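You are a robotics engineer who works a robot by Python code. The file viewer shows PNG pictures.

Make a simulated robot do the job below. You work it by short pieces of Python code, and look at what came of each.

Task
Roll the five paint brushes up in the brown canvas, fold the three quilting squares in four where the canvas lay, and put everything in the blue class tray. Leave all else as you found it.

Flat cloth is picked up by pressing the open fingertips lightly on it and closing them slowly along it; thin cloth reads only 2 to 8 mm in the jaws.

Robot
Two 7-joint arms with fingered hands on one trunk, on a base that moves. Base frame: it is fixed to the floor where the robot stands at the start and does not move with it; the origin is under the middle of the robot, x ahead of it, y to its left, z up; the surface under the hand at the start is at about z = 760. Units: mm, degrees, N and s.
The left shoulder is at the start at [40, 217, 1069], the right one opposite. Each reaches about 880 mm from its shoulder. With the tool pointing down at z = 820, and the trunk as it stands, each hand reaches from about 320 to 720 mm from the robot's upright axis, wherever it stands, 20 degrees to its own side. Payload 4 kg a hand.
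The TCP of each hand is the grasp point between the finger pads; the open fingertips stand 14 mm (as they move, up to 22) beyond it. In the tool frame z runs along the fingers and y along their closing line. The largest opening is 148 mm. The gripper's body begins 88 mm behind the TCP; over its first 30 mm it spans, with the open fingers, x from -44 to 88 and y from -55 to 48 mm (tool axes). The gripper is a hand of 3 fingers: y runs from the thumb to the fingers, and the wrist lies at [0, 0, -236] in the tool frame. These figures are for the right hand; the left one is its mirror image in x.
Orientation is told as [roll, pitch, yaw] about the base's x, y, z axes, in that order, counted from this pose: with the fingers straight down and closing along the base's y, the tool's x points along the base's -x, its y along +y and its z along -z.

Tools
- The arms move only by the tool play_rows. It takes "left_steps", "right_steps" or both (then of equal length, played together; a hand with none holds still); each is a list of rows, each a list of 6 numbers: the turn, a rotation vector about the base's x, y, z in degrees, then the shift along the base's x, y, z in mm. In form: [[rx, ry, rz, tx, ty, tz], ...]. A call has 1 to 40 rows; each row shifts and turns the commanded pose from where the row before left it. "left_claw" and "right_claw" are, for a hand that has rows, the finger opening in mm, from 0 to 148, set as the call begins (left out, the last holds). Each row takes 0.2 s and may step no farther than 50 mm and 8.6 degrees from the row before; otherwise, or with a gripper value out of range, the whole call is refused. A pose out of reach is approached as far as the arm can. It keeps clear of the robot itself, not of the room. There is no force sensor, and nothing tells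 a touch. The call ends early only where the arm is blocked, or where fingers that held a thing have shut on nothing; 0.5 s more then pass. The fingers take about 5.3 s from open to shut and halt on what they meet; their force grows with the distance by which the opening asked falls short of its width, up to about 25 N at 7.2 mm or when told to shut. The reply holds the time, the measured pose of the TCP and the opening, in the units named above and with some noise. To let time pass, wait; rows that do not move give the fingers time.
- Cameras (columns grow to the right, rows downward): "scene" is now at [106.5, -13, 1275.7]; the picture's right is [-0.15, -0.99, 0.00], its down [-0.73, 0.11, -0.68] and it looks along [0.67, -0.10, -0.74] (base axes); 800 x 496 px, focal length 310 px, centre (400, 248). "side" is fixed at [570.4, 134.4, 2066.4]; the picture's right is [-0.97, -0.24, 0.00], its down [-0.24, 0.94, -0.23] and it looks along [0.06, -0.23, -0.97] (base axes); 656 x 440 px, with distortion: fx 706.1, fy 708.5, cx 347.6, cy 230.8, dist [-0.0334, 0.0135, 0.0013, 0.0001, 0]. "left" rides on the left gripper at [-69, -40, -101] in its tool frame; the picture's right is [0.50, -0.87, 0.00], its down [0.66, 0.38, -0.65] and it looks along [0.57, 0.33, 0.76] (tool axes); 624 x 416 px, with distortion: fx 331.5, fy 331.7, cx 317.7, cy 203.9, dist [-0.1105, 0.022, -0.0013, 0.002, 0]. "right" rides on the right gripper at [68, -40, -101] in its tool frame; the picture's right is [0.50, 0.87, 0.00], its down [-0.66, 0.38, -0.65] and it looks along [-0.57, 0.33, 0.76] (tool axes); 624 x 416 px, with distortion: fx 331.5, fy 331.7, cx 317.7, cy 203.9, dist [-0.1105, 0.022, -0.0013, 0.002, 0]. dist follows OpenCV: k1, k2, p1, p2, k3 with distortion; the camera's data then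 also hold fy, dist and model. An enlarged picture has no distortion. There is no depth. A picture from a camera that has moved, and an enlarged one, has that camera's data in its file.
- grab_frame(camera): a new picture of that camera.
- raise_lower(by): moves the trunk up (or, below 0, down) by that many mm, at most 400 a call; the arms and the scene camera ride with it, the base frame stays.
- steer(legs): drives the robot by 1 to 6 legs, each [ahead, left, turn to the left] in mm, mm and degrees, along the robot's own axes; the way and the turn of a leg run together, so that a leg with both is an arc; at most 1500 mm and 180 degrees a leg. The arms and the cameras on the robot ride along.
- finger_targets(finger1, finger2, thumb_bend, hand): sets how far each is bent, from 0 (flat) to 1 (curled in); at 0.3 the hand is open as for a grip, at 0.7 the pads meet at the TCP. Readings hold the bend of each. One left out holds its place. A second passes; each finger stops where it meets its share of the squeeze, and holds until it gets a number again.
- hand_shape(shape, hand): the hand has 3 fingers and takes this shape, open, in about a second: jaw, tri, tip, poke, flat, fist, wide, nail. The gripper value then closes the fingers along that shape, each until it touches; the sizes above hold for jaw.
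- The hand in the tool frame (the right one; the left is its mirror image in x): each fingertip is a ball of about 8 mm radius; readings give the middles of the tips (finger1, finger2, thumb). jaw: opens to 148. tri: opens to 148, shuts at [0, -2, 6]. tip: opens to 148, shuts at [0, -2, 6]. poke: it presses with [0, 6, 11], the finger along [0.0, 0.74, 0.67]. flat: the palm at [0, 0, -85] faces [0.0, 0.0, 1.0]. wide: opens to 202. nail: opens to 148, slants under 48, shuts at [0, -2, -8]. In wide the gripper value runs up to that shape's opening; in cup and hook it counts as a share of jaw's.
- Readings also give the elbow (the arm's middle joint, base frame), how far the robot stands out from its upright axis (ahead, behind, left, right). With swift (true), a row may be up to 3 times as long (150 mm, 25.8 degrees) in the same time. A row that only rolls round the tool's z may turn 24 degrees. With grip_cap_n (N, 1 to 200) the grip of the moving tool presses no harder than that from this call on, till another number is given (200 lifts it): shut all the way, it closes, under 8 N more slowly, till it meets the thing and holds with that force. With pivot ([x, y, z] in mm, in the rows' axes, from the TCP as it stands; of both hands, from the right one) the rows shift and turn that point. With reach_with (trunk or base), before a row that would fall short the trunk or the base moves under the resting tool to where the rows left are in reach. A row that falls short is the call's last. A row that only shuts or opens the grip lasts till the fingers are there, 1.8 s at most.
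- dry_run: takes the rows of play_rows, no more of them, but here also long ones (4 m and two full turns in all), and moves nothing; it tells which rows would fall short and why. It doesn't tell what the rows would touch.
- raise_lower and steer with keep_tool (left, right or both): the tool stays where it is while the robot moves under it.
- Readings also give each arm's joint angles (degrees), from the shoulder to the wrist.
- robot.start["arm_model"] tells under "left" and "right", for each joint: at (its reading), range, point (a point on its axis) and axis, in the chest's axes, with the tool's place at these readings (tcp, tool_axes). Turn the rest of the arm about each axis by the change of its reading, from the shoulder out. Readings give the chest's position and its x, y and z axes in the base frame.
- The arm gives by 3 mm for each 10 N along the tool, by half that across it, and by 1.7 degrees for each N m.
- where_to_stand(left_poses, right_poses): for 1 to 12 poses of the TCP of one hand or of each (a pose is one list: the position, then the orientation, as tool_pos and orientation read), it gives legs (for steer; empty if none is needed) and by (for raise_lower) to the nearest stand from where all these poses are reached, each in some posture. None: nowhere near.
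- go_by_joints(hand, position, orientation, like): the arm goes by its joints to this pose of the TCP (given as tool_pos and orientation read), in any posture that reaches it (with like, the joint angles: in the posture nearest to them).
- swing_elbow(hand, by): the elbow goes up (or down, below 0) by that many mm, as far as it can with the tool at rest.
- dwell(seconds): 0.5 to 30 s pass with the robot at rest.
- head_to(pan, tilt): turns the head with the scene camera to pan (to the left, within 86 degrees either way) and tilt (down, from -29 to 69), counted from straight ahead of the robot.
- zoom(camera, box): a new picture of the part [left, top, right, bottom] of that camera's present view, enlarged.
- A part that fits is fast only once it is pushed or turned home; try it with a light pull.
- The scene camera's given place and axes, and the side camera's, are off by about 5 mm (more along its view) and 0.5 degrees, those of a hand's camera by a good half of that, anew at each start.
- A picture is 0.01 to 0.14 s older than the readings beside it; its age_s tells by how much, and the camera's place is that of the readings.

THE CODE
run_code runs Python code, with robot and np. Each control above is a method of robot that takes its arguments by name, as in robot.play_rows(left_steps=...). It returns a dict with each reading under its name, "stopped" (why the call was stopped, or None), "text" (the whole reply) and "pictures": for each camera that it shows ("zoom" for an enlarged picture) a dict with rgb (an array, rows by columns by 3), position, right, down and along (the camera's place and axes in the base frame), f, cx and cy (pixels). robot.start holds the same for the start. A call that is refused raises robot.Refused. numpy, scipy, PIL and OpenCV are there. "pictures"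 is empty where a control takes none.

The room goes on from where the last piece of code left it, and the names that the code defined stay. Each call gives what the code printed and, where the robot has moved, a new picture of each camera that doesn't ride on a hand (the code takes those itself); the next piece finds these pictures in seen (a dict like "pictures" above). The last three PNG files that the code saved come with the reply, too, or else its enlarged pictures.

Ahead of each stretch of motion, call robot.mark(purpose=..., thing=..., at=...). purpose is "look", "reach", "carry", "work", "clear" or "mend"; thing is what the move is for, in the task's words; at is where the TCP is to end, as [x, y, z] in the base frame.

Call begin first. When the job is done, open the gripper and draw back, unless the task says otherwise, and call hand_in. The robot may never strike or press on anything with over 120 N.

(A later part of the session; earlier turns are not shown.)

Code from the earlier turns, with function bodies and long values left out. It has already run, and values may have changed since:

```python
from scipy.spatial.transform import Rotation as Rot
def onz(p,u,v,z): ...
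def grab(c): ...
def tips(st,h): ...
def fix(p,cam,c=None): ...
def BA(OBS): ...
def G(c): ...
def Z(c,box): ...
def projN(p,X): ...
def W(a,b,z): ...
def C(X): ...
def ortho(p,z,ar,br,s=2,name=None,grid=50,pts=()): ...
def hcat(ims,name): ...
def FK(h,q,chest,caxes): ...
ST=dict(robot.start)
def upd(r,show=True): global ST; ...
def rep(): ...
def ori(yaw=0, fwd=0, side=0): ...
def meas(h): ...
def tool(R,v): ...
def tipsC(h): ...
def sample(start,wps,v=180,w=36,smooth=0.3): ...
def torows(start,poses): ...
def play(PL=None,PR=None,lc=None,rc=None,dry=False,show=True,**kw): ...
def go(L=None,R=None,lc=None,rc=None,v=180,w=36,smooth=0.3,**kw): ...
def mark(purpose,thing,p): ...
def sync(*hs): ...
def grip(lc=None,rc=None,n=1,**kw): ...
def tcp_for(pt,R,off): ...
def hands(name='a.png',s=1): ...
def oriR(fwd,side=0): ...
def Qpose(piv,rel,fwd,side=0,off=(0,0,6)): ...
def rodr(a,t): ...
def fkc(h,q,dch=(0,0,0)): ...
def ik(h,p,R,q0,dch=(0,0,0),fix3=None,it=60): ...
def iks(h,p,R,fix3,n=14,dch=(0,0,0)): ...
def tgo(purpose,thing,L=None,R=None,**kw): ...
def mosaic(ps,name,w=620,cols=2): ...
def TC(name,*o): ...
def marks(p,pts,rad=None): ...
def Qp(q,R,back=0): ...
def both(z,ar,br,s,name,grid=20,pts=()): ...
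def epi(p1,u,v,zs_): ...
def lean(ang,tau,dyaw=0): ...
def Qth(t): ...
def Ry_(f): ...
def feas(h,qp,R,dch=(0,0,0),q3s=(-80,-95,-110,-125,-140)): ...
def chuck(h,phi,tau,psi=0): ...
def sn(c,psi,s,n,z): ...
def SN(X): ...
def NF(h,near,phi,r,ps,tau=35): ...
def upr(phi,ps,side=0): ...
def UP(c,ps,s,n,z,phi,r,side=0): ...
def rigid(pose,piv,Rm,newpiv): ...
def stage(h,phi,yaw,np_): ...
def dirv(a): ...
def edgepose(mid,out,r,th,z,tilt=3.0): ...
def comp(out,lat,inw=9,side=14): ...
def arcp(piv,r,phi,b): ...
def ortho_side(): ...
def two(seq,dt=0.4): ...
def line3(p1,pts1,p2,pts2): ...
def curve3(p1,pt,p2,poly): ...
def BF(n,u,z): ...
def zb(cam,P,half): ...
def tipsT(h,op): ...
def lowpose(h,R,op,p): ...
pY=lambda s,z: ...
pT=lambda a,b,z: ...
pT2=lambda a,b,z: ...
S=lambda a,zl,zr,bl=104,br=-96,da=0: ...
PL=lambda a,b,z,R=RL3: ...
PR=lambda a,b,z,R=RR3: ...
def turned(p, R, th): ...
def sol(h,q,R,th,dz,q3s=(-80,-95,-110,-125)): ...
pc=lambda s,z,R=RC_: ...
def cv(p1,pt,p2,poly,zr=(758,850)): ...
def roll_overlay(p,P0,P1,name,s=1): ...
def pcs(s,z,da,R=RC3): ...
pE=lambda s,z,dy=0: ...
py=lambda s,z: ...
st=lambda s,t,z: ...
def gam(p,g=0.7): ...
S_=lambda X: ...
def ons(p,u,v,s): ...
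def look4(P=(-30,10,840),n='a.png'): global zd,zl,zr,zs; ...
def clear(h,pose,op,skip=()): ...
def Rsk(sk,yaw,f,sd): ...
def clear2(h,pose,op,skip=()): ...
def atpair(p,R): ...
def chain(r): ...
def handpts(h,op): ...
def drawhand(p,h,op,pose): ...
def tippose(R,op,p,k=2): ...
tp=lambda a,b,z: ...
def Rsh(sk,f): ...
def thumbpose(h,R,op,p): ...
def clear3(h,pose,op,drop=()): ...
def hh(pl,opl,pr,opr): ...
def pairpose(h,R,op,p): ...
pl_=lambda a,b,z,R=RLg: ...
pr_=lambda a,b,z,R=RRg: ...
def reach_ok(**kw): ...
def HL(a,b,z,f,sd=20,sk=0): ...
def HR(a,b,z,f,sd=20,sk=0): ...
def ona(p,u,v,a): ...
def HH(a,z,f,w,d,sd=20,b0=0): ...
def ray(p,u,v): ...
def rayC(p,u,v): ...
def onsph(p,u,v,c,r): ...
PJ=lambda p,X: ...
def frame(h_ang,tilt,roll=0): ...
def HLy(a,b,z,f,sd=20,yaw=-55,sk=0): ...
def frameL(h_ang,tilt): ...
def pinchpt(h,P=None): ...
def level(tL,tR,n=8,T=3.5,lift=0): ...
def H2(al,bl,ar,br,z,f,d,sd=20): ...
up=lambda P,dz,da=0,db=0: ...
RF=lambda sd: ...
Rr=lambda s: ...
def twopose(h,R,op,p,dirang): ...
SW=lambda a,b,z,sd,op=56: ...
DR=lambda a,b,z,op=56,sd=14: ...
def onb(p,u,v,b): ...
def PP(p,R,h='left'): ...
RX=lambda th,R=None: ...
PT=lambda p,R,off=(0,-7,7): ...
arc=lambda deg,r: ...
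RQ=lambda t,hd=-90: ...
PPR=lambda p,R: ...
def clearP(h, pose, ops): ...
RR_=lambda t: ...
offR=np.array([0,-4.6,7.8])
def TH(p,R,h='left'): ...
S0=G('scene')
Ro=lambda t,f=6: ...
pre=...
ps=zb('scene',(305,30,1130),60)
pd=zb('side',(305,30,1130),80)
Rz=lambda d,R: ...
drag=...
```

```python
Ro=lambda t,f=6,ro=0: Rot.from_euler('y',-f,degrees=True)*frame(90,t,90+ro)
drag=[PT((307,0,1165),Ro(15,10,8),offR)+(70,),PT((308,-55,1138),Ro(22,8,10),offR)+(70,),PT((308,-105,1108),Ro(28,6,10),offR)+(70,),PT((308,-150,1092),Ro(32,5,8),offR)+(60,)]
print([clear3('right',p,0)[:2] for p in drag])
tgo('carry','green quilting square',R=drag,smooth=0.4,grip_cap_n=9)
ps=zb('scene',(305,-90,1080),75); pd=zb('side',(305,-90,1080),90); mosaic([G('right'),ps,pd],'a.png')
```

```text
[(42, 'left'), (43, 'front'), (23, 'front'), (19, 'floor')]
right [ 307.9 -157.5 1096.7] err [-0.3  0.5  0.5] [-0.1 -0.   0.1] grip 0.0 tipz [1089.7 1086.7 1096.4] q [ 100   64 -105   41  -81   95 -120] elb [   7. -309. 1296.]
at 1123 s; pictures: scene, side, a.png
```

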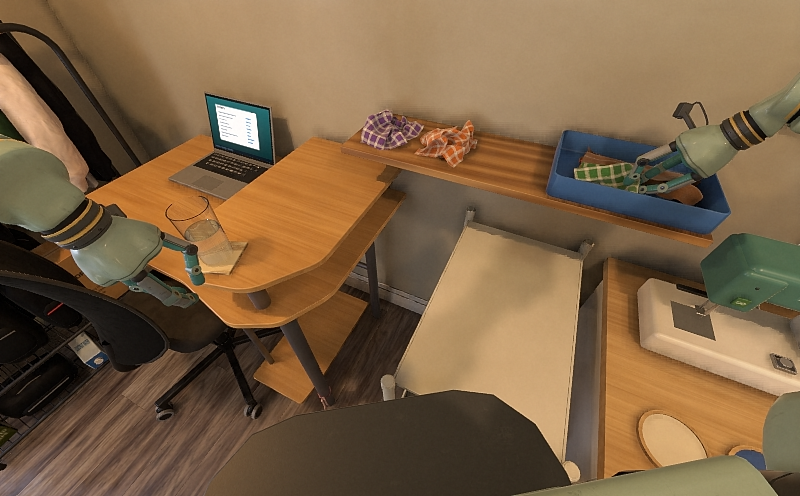

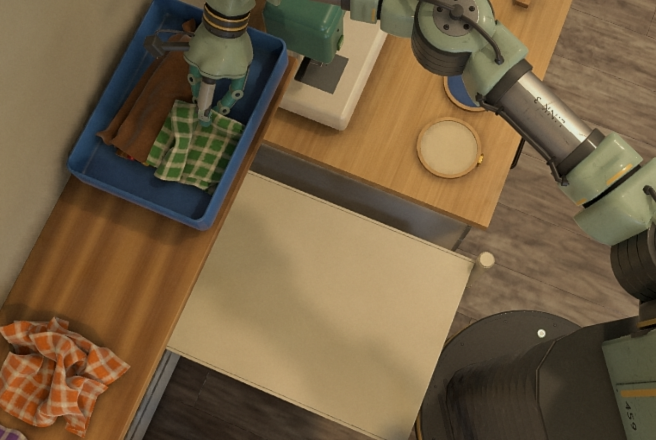

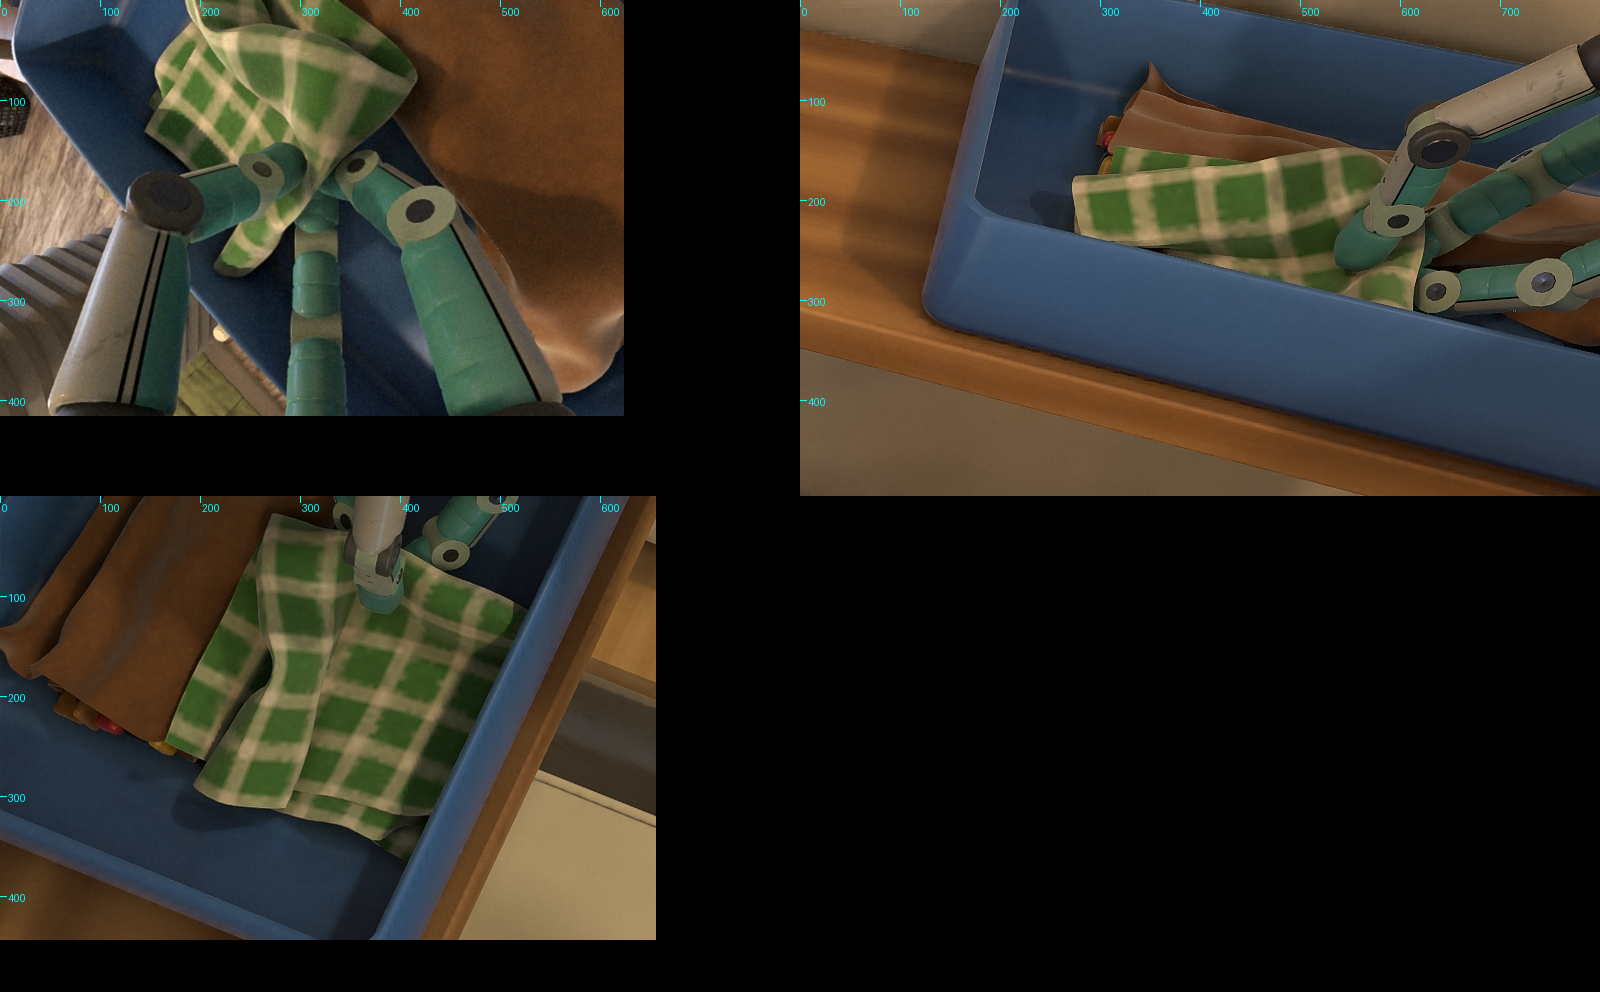

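```python
drag=[PT((308,-185,1084),Ro(33,5,6),offR)+(55,),PT((308,-205,1079),Ro(33,5,5),offR)+(35,)]
out=[PT((307,-236,1078),Ro(28,5,5),offR)+(90,),PT((303,-243,1105),Ro(20,6,5),offR)+(70,),PT((295,-225,1175),Ro(18,12,0),offR)+(100,)]
print([clear3('right',p,10)[:2] for p in drag+out],reach_ok(R=drag+out))
tgo('carry','green quilting square',R=drag,smooth=0.3,grip_cap_n=9)
mark('clear','green quilting square',out[-1][0])
upd(robot.finger_targets(thumb_bend=0.55,hand='right'),False); print(ST['right_fingertips'])
tgo('clear','green quilting square',R=out,smooth=0.15)
ps=zb('scene',(305,-150,1080),75); pd=zb('side',(305,-150,1080),90); mosaic([G('right'),ps,pd],'a.png')
```

```text
[(9, 'floor'), (4, 'floor'), (-7, 'right'), (6, 'right'), (61, 'front')] True
right [ 307.5 -212.5 1083.5] err [-0.5  0.6  0.4] [-0.  -0.1  0.1] grip 0.0 tipz [1076.5 1073.6 1083.6] q [  97   64 -105   29  -79  102 -131] elb [   8. -308. 1286.]
[[4.7, -4.4, 6.3], [-5.0, -3.9, 7.1], [0.5, -34.7, 5.8]]
right [ 292.6 -231.3 1181.4] err [-1.2  0.5  0.5] [-0.   0.  -0.1] grip 16.0 tipz [1177.8 1174.9 1186.4] q [ 122   70 -112   55 -105  104 -106] elb [ -27. -357. 1340.]
at 1129 s; pictures: scene, side, a.png
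```

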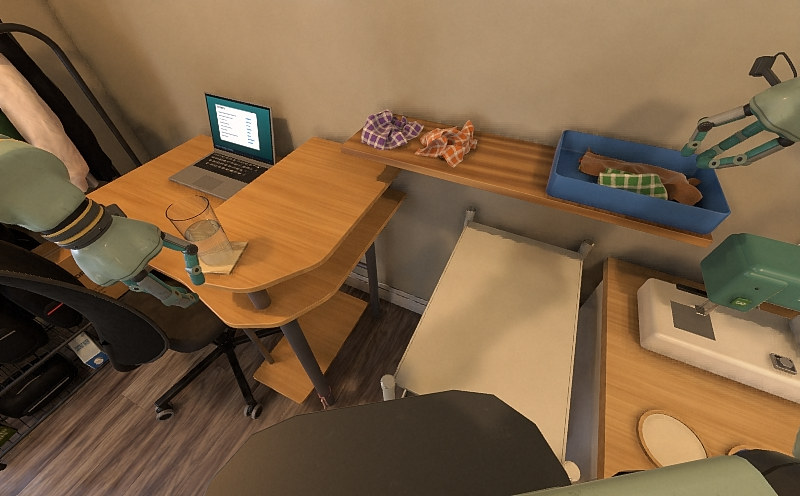

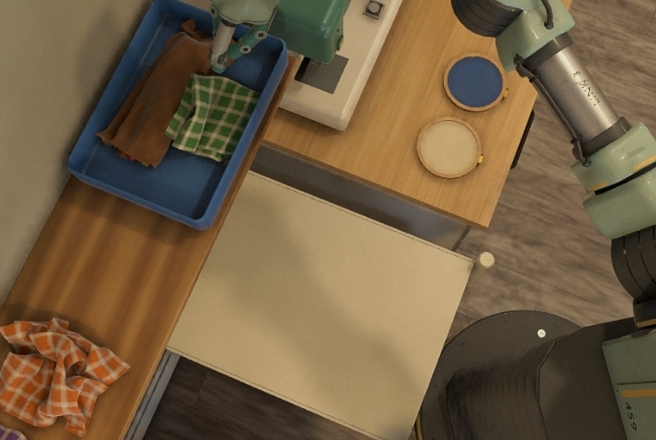

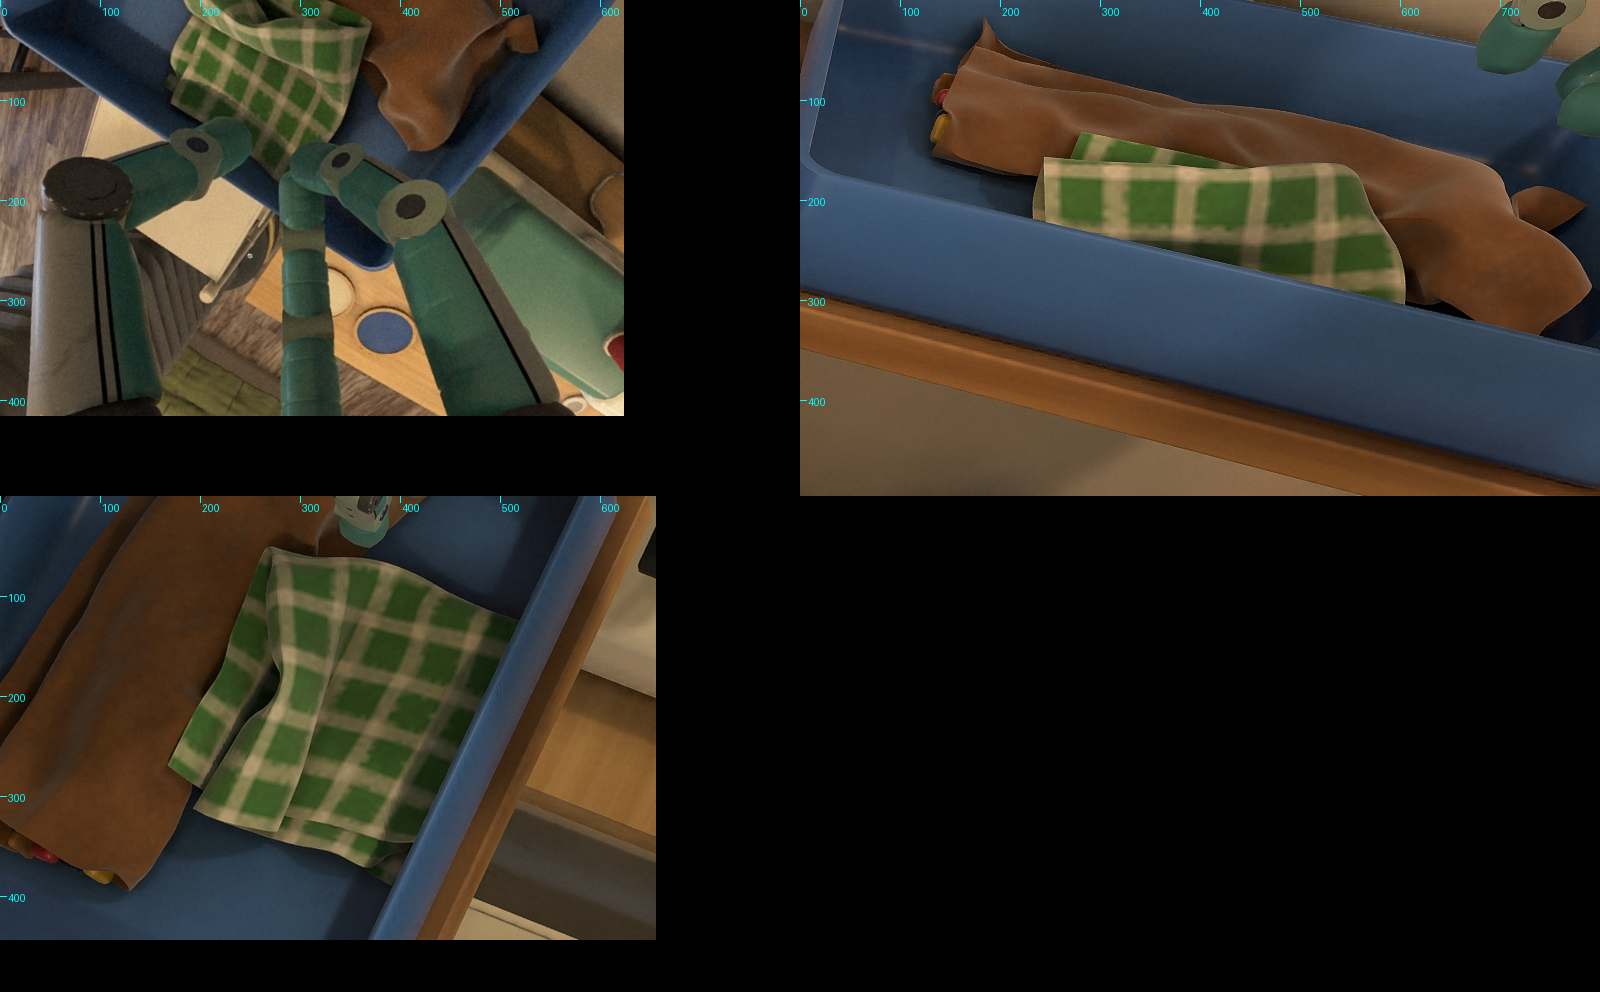

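```python
TC('flap far corner',(ps,244,158),(pd,194,312)); TC('base far corner',(ps,281,132),(pd,168,268))
TC('step edge',(ps,245,220),(pd,277,335)); TC('spine far',(ps,555,170),(pd,270,52))
pr=G('right'); p2=Z('right',[150,0,390,160]); mosaic([p2],'a.png',cols=1)
for uv in [(290,322),(385,340),(370,372)]: print(C(onz(pd,*uv,1068)))
```

```text
flap far corner [ 338.3  -91.  1085.1] [1.8, 1.8]
base far corner [ 353.9 -102.  1091.7] [2.0, 2.0]
step edge [ 306.   -96.9 1076.5] [2.2, 2.2]
spine far [ 353.9 -198.8 1101.2] [3.6, 3.6]
[ 306.6 -108.5 1068. ]
[ 267.1 -116.7 1068. ]
[ 266.8 -101.8 1068. ]
at 1129 s; pictures: a.png
```

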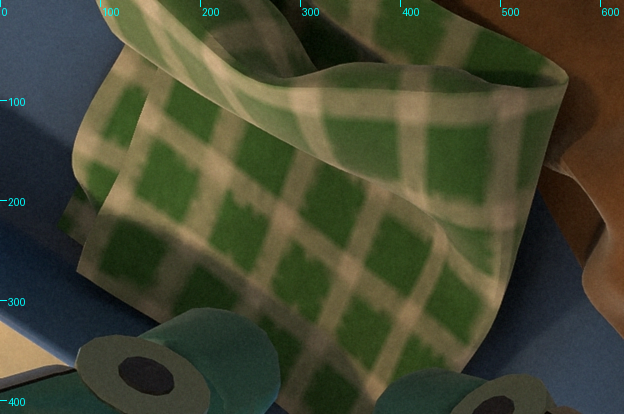

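```python
Rs=Ro(24,14,0)
st=[PPR((305,-150,1135),Rs)+(120,),PPR((310,-124,1102),Rs)+(70,),PPR((314,-122,1086),Rs)+(35,),PPR((330,-122,1093),Rs)+(30,),PPR((348,-122,1105),Rs)+(30,),PPR((335,-122,1140),Rs)+(70,),PPR((290,-90,1180),Rs)+(110,)]
print([clear3('right',p,10)[:2] for p in st])
tgo('work','green quilting square',R=st,smooth=0.2)
ps=zb('scene',(305,-150,1080),75); pd=zb('side',(305,-150,1080),90); mosaic([G('right'),ps,pd],'a.png')
```

```text
[(29, 'front'), (12, 'front'), (10, 'floor'), (17, 'floor'), (29, 'floor'), (52, 'front'), (60, 'front')]
right [ 288.   -95.5 1185. ] err [-1.1  1.   0.7] [ 0.2  0.1 -0.3] grip 16.0 tipz [1182.3 1179.1 1193.7] q [ 117   65 -109   67  -96   89  -84] elb [  -9. -327. 1344.]
at 1134 s; pictures: scene, side, a.png
```

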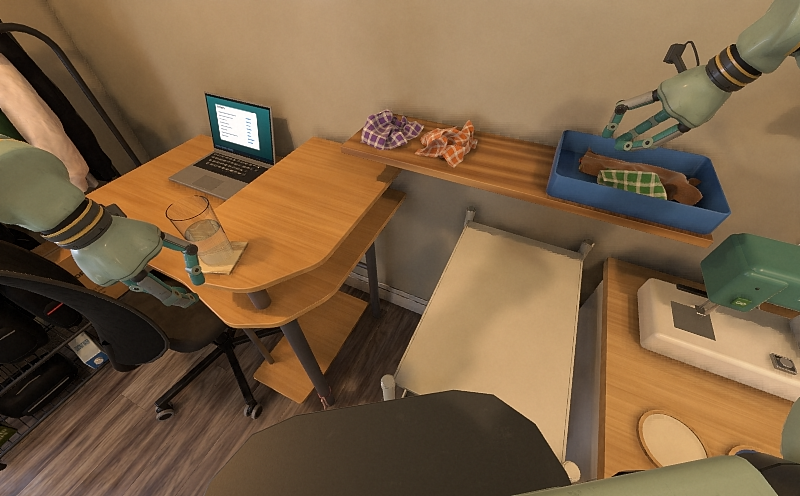

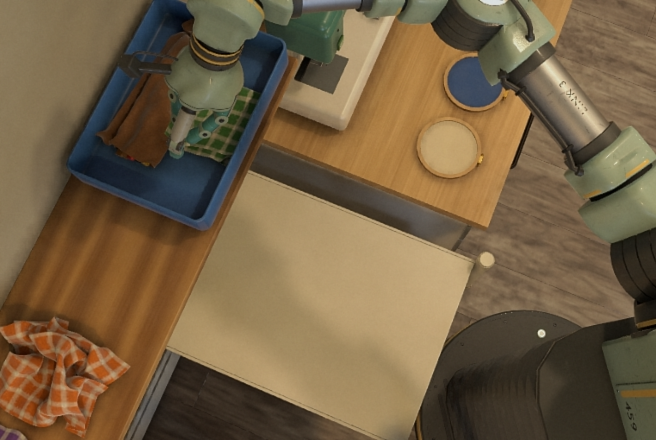

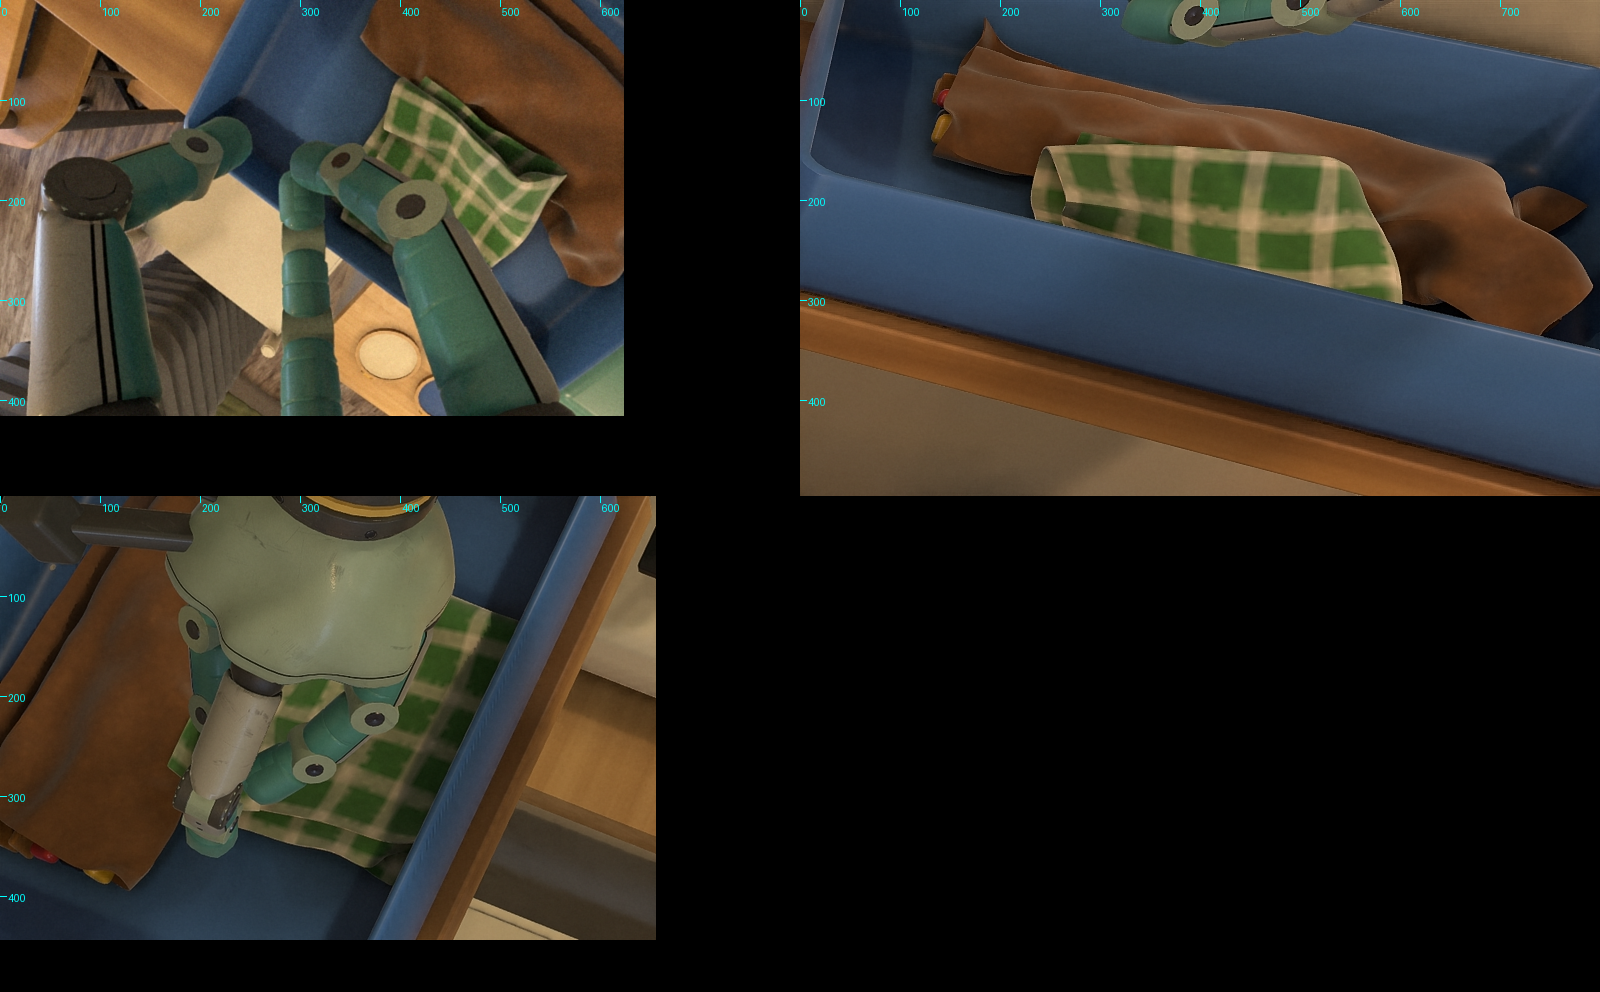

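```python
ps=zb('scene',(320,280,1075),42); pd=zb('side',(320,270,1075),75); mosaic([ps,pd],'a.png')
im=ortho(pd,1060,(200,440),(170,370),3,grid=20); im2=ortho(ps,1060,(200,440),(170,370),3,grid=20); hcat([im,im2],'b.png')
```

```text
at 1134 s; pictures: a.png, b.png
```

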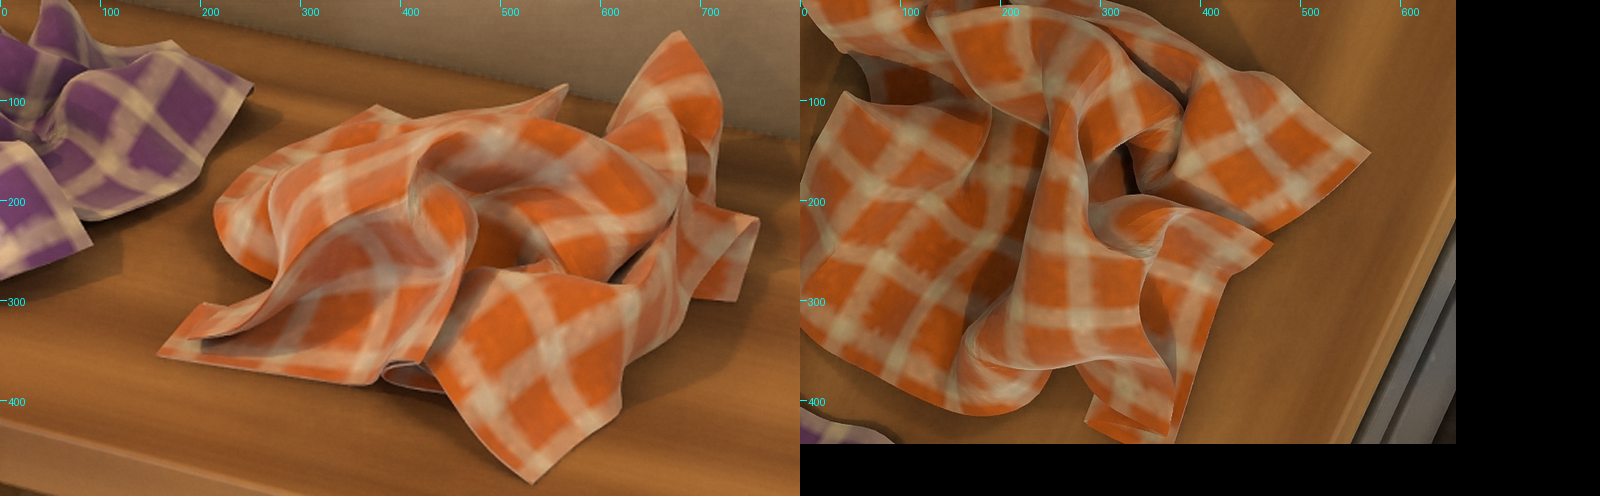

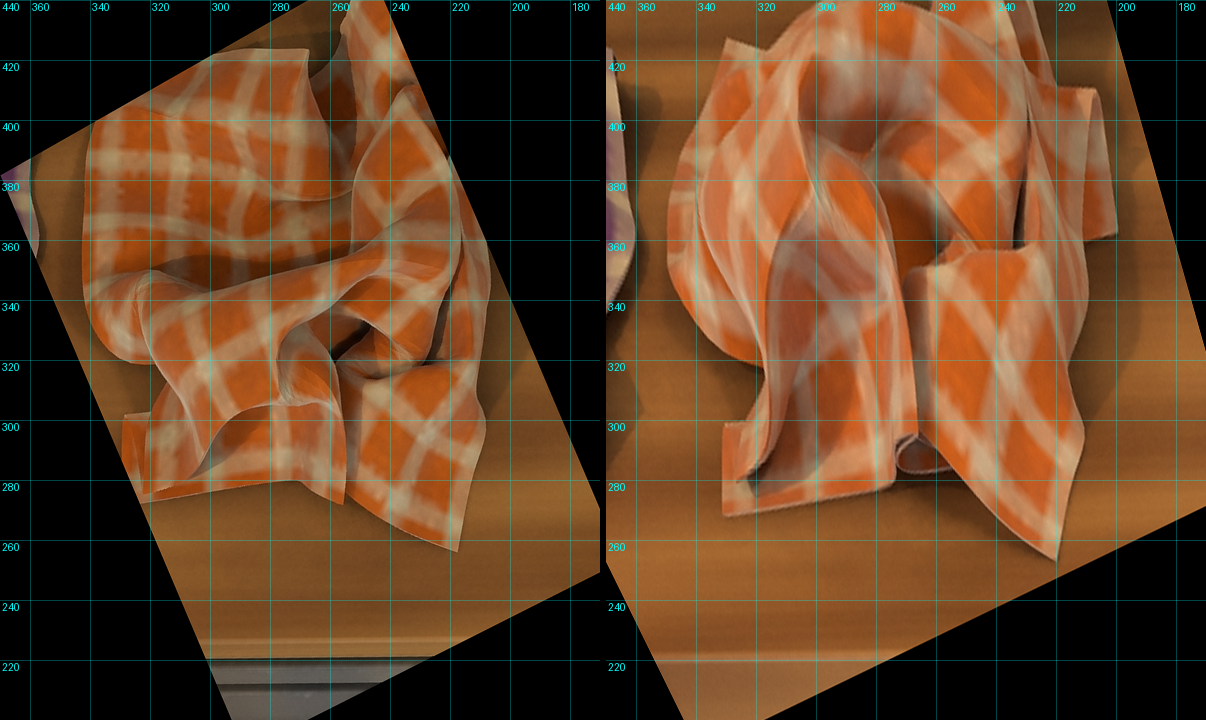

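```python
import inspect
from PIL import Image
s=G('scene'); d=G('side')
Image.fromarray(s['rgb']).resize((1600,992),Image.LANCZOS).save('s.png')
a=zb('scene',(300,300,1060),130); Image.fromarray(a['rgb']).resize((1400,868),Image.LANCZOS).save('a.png')
b=zb('side',(300,300,1060),130); Image.fromarray(b['rgb']).resize((1312,880),Image.LANCZOS).save('b.png')
print(meas('right')[0],meas('left')[0],ST['right_opening'] if 'right_opening' in ST else ST.keys())
```

```text
[ 288.   -95.5 1185. ] [-279.   479.5 1076.8] dict_keys(['stopped', 'text', 'clock', 'left_tool_pos', 'left_orientation', 'left_grip_width', 'left_shape', 'left_bend', 'left_fingertips', 'left_joint angles', 'left_elbow', 'right_tool_pos', 'right_orientation', 'right_grip_width', 'right_shape', 'right_bend', 'right_fingertips', 'right_joint angles', 'right_elbow', 'trunk travel left (down, up)', 'robot x, y, heading', 'stands out', 'chest position', 'chest axes', 'head pan, tilt', 'pictures', 'arm_model', "left joints allow a turn about the tool's z of", "right joints allow a turn about the tool's z of", 'stopped in row 8 (right hand)'])
at 1134 s; pictures: s.png, a.png, b.png
```

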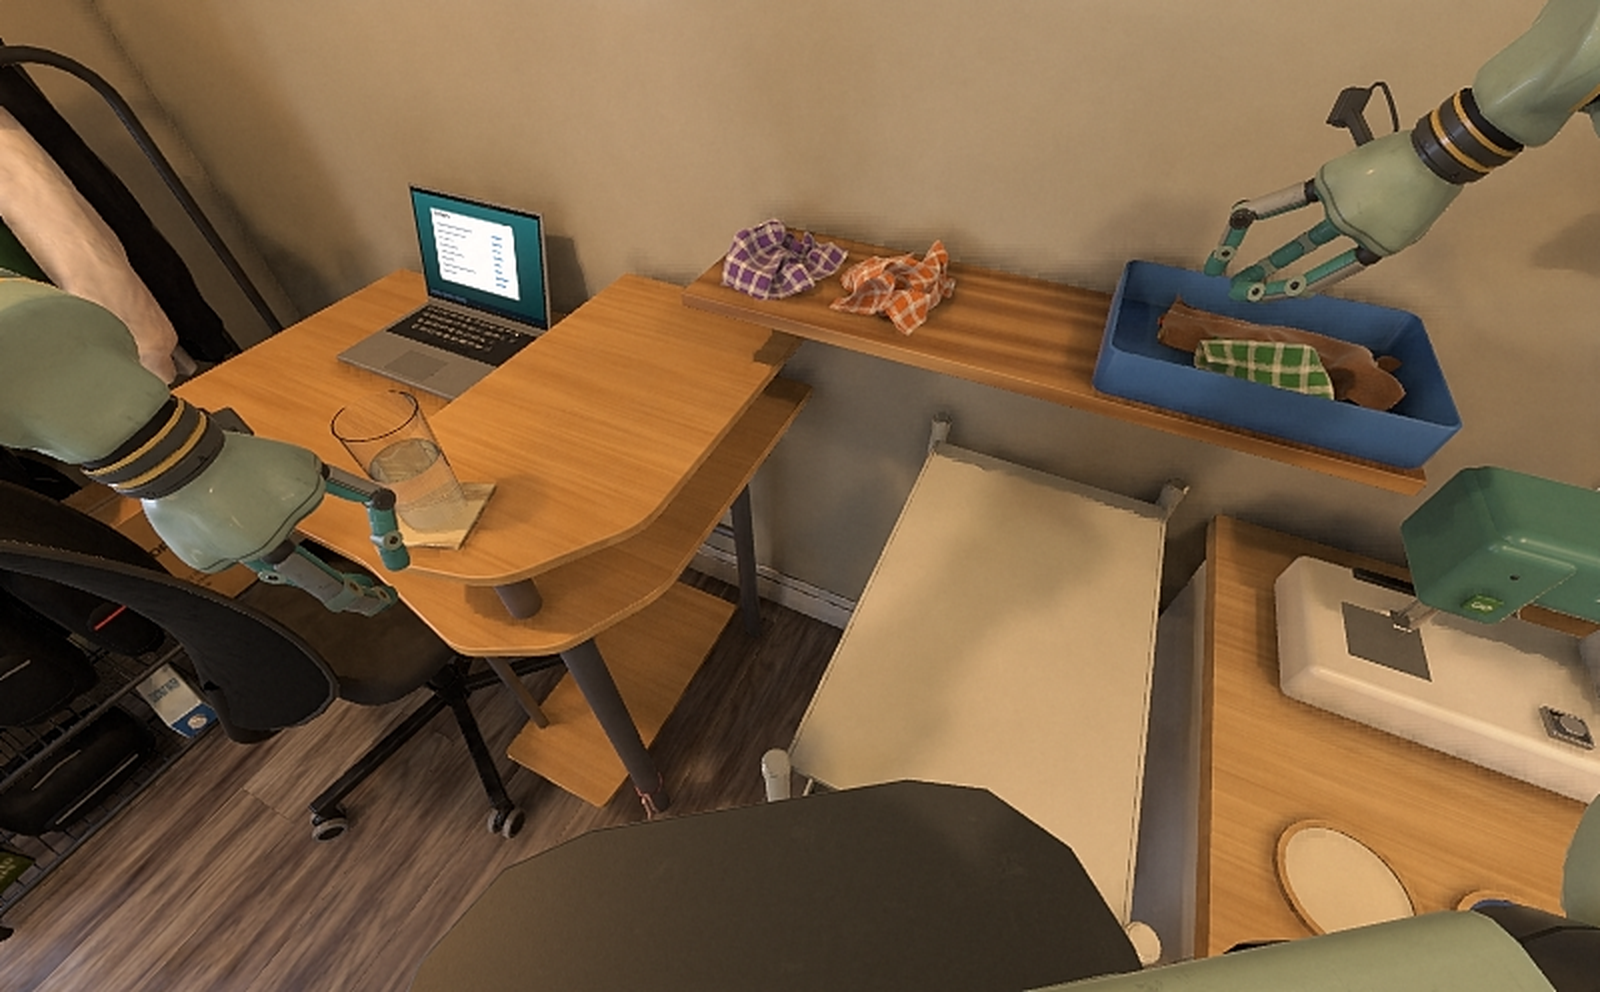

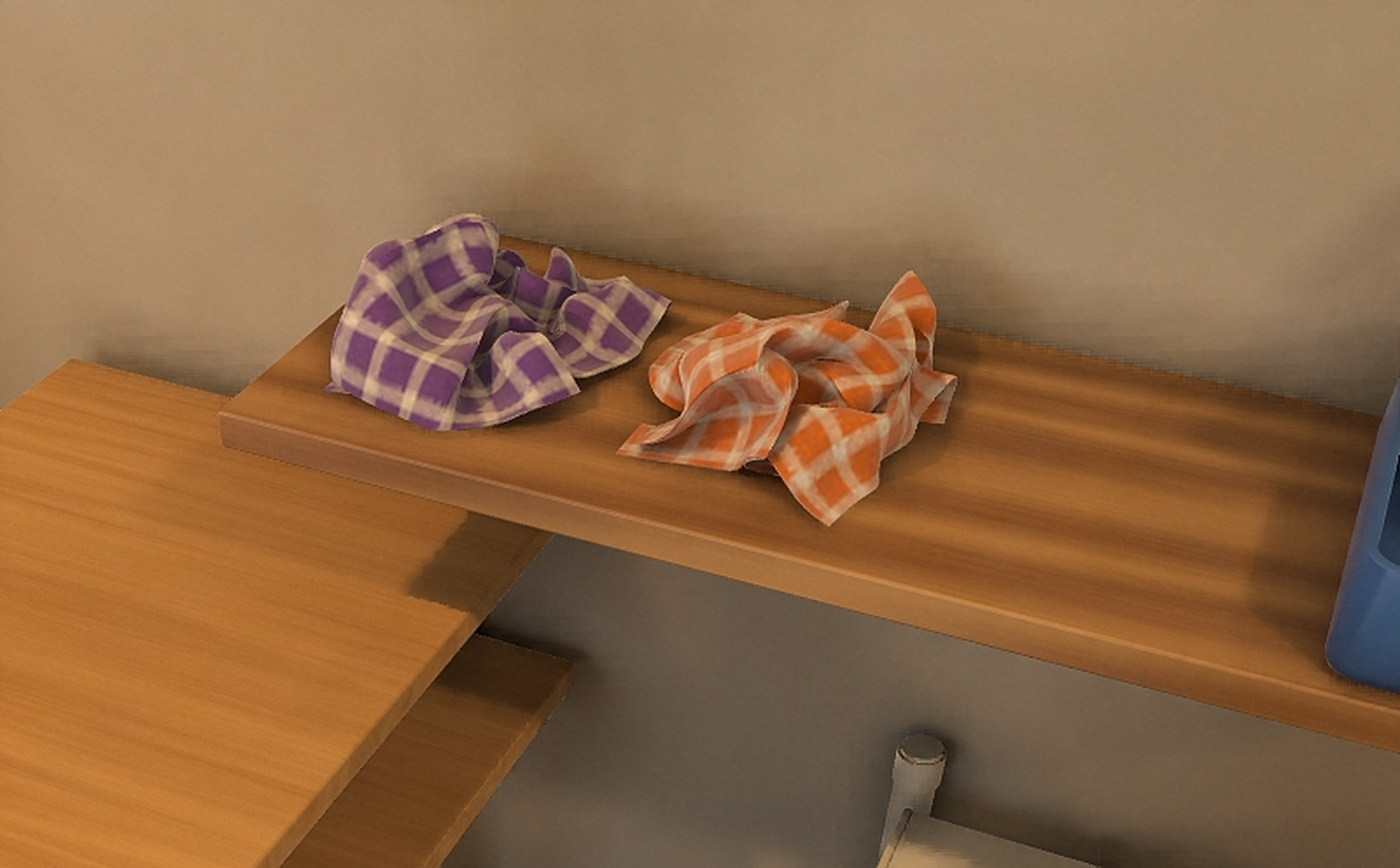

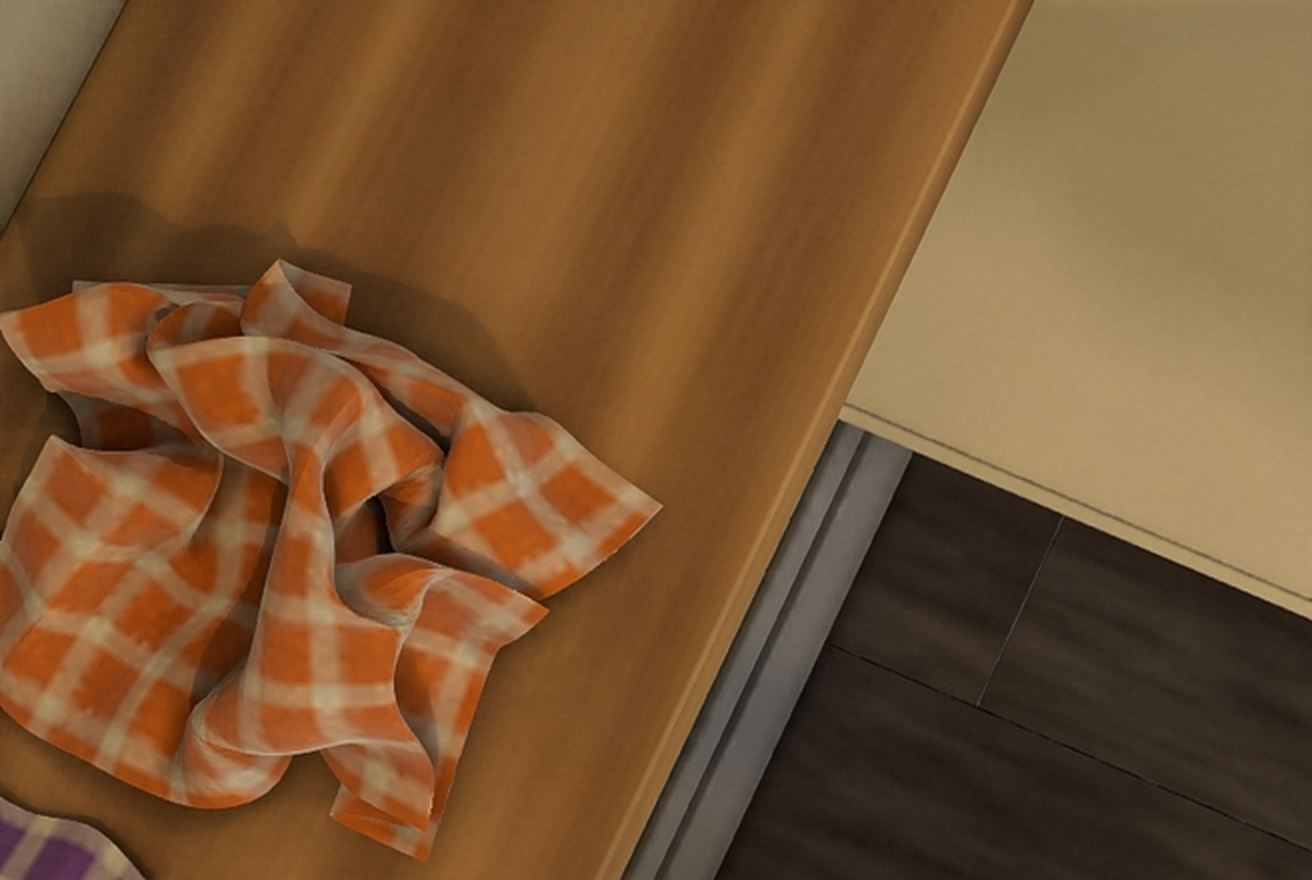

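```python
import linecache
fn=inspect.getsourcefile(edgepose) or edgepose.__code__.co_filename
print(fn, PP.__code__.co_filename, HH.__code__.co_filename, level.__code__.co_filename, SW.__code__.co_filename, Ro.__code__.co_filename, frame.__code__.co_filename)
ks=[k for k in linecache.cache if k.startswith(fn[:5])]
print(len(ks),ks[:3],ks[-3:])
```

```text
code84 code386 code306 code341 code369 code413 code315
11 ['code8', 'code80', 'code81'] ['code87', 'code88', 'code89']
at 1134 s; pictures: none, as the robot has not moved
```

```python
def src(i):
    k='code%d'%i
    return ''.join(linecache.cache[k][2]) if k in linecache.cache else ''
mx=max(int(k[4:]) for k in linecache.cache if k.startswith('code') and k[4:].isdigit()); print(mx)
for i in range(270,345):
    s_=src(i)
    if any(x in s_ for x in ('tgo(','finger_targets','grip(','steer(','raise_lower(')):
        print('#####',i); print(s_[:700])
```

```text
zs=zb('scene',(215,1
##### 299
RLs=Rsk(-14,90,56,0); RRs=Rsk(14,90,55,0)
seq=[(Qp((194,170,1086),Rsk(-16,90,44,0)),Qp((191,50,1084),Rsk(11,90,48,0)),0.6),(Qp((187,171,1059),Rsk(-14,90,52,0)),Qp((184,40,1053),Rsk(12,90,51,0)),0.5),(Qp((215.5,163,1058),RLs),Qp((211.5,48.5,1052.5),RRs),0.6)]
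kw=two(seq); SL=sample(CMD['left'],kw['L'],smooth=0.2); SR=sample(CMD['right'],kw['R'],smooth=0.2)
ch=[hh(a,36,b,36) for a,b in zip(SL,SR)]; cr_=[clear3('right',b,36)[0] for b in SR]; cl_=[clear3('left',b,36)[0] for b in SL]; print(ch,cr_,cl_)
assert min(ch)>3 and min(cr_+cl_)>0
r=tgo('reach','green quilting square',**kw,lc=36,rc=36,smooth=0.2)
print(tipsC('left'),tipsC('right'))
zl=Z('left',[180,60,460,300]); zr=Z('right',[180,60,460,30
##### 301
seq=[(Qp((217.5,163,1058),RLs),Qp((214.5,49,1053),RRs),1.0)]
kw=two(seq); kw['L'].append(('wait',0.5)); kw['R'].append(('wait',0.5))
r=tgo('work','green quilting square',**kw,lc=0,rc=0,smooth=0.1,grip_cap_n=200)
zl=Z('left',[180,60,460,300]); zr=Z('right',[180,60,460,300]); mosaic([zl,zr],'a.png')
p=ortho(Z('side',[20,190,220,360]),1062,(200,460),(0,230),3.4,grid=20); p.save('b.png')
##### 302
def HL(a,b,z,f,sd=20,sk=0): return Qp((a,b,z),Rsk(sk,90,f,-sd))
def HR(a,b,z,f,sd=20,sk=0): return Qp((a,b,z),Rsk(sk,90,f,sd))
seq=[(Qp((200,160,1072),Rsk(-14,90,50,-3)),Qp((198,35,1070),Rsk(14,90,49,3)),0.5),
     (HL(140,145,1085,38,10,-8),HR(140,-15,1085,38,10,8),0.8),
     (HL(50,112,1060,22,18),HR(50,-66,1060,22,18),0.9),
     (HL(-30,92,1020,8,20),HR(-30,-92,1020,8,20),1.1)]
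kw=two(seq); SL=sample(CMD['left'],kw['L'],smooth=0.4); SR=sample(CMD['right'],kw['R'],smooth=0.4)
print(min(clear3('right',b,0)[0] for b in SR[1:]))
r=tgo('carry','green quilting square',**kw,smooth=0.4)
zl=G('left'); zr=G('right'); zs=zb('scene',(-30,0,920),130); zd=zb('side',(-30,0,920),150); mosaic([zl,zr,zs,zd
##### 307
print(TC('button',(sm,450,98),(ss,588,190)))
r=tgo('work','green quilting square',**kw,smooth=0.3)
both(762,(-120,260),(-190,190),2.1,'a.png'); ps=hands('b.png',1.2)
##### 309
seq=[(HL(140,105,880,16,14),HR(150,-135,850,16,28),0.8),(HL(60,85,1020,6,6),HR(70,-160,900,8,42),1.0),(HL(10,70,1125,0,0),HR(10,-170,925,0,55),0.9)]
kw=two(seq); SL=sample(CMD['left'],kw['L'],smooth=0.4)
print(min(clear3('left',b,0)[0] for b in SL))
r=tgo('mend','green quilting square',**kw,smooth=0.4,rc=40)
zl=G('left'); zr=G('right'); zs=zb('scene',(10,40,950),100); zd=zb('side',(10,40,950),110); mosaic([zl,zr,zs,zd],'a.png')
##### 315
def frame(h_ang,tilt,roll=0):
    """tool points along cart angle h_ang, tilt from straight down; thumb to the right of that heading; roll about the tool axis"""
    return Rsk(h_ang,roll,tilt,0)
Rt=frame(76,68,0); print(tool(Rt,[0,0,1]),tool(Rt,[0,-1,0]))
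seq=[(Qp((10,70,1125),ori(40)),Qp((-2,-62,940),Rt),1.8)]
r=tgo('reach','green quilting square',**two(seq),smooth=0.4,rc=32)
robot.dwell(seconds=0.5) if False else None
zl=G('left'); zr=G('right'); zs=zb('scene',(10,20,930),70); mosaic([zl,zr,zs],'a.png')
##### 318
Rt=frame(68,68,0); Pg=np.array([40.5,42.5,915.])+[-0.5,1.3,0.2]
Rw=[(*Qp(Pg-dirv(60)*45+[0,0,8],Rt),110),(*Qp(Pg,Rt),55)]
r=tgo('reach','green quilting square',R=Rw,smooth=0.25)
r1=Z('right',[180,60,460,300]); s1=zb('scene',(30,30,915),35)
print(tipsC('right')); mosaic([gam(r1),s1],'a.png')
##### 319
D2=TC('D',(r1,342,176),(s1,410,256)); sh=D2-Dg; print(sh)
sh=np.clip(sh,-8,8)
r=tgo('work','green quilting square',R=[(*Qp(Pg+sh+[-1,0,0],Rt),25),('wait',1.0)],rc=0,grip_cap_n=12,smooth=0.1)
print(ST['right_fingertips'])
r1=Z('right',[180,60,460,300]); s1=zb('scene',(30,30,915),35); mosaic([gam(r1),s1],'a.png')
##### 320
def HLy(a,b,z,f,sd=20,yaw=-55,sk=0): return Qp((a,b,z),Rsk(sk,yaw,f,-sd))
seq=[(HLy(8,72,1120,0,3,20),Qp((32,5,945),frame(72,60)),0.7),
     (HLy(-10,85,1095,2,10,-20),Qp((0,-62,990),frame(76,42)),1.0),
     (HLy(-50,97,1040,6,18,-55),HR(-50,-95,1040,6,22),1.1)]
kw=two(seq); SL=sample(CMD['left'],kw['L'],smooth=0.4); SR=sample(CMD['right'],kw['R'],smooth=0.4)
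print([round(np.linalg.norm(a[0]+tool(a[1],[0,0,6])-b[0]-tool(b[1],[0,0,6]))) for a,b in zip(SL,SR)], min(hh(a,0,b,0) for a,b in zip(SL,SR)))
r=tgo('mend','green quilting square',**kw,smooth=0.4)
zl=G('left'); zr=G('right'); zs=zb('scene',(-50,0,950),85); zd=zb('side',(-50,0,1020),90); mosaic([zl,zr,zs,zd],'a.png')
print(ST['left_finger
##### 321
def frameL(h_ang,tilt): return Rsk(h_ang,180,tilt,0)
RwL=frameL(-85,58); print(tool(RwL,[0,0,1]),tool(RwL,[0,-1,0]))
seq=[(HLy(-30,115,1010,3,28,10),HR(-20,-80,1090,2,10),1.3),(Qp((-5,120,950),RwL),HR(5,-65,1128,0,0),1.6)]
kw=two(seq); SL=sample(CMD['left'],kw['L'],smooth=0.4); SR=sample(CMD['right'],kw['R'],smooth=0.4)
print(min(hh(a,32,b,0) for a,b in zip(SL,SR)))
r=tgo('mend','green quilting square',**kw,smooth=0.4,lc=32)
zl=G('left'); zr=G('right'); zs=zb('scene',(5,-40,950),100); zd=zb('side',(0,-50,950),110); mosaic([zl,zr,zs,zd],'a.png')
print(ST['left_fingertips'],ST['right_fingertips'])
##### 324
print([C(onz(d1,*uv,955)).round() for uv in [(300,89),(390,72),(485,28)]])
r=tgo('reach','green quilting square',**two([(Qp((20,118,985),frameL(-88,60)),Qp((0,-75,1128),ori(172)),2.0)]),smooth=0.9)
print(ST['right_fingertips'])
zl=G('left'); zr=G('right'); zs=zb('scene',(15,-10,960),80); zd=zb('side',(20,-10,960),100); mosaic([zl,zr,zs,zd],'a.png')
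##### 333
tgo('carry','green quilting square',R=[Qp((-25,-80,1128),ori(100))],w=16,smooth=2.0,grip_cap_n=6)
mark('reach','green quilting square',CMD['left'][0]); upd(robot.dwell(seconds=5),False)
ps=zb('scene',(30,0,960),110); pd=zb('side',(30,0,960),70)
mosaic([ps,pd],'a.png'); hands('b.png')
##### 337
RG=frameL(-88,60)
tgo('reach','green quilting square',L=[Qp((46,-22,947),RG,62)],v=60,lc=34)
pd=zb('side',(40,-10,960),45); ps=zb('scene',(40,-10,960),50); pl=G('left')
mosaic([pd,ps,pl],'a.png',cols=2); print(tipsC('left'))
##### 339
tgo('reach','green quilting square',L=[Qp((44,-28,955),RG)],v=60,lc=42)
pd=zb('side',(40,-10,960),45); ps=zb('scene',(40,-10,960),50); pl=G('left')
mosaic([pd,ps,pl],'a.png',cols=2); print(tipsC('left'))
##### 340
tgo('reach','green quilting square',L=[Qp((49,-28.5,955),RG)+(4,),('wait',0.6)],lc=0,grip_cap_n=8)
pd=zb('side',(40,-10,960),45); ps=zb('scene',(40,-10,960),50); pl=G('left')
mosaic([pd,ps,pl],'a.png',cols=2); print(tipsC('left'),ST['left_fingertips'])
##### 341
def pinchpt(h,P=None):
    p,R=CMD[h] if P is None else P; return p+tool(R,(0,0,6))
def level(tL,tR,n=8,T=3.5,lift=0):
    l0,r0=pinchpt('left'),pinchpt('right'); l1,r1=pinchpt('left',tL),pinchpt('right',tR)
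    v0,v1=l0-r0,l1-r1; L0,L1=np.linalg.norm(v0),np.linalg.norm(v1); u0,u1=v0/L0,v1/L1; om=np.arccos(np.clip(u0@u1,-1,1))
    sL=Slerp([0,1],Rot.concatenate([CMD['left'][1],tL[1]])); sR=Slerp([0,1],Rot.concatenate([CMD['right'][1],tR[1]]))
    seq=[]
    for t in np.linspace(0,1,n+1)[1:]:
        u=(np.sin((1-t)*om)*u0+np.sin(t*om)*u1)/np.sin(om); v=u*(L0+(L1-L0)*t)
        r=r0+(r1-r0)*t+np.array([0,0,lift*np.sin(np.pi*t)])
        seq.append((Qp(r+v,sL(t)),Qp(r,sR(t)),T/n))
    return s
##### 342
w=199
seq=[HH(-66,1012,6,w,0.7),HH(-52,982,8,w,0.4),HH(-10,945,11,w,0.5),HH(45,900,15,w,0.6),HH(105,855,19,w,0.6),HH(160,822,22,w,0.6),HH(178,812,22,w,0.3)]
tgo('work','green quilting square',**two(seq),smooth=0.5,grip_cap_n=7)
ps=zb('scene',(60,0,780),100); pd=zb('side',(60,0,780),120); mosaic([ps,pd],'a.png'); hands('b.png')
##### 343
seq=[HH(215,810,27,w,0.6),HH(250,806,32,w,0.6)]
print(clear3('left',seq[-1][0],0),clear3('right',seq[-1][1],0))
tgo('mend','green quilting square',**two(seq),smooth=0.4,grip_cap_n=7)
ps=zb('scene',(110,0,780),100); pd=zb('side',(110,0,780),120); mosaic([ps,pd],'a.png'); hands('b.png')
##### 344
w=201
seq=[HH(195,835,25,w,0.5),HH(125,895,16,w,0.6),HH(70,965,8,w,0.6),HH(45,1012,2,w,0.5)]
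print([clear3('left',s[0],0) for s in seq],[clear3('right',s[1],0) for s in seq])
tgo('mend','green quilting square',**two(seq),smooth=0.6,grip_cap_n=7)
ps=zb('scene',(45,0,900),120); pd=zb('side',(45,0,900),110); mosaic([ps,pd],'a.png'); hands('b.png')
at 1134 s; pictures: none, as the robot has not moved
```

```python
s1=zb('scene',(290,275,1070),42); d1=zb('side',(290,275,1070),62)
Image.fromarray(s1['rgb']).resize((1600,992),Image.LANCZOS).save('a.png'); Image.fromarray(d1['rgb']).resize((1312,880),Image.LANCZOS).save('b.png')
ortho(Z('side',[0,290,190,440]),1061,(210,420),(170,370),4.5,grid=20).save('c.png')
print(s1['rgb'].shape,d1['rgb'].shape)
```

```text
(496, 800, 3) (444, 656, 3)
at 1134 s; pictures: a.png, b.png, c.png
```

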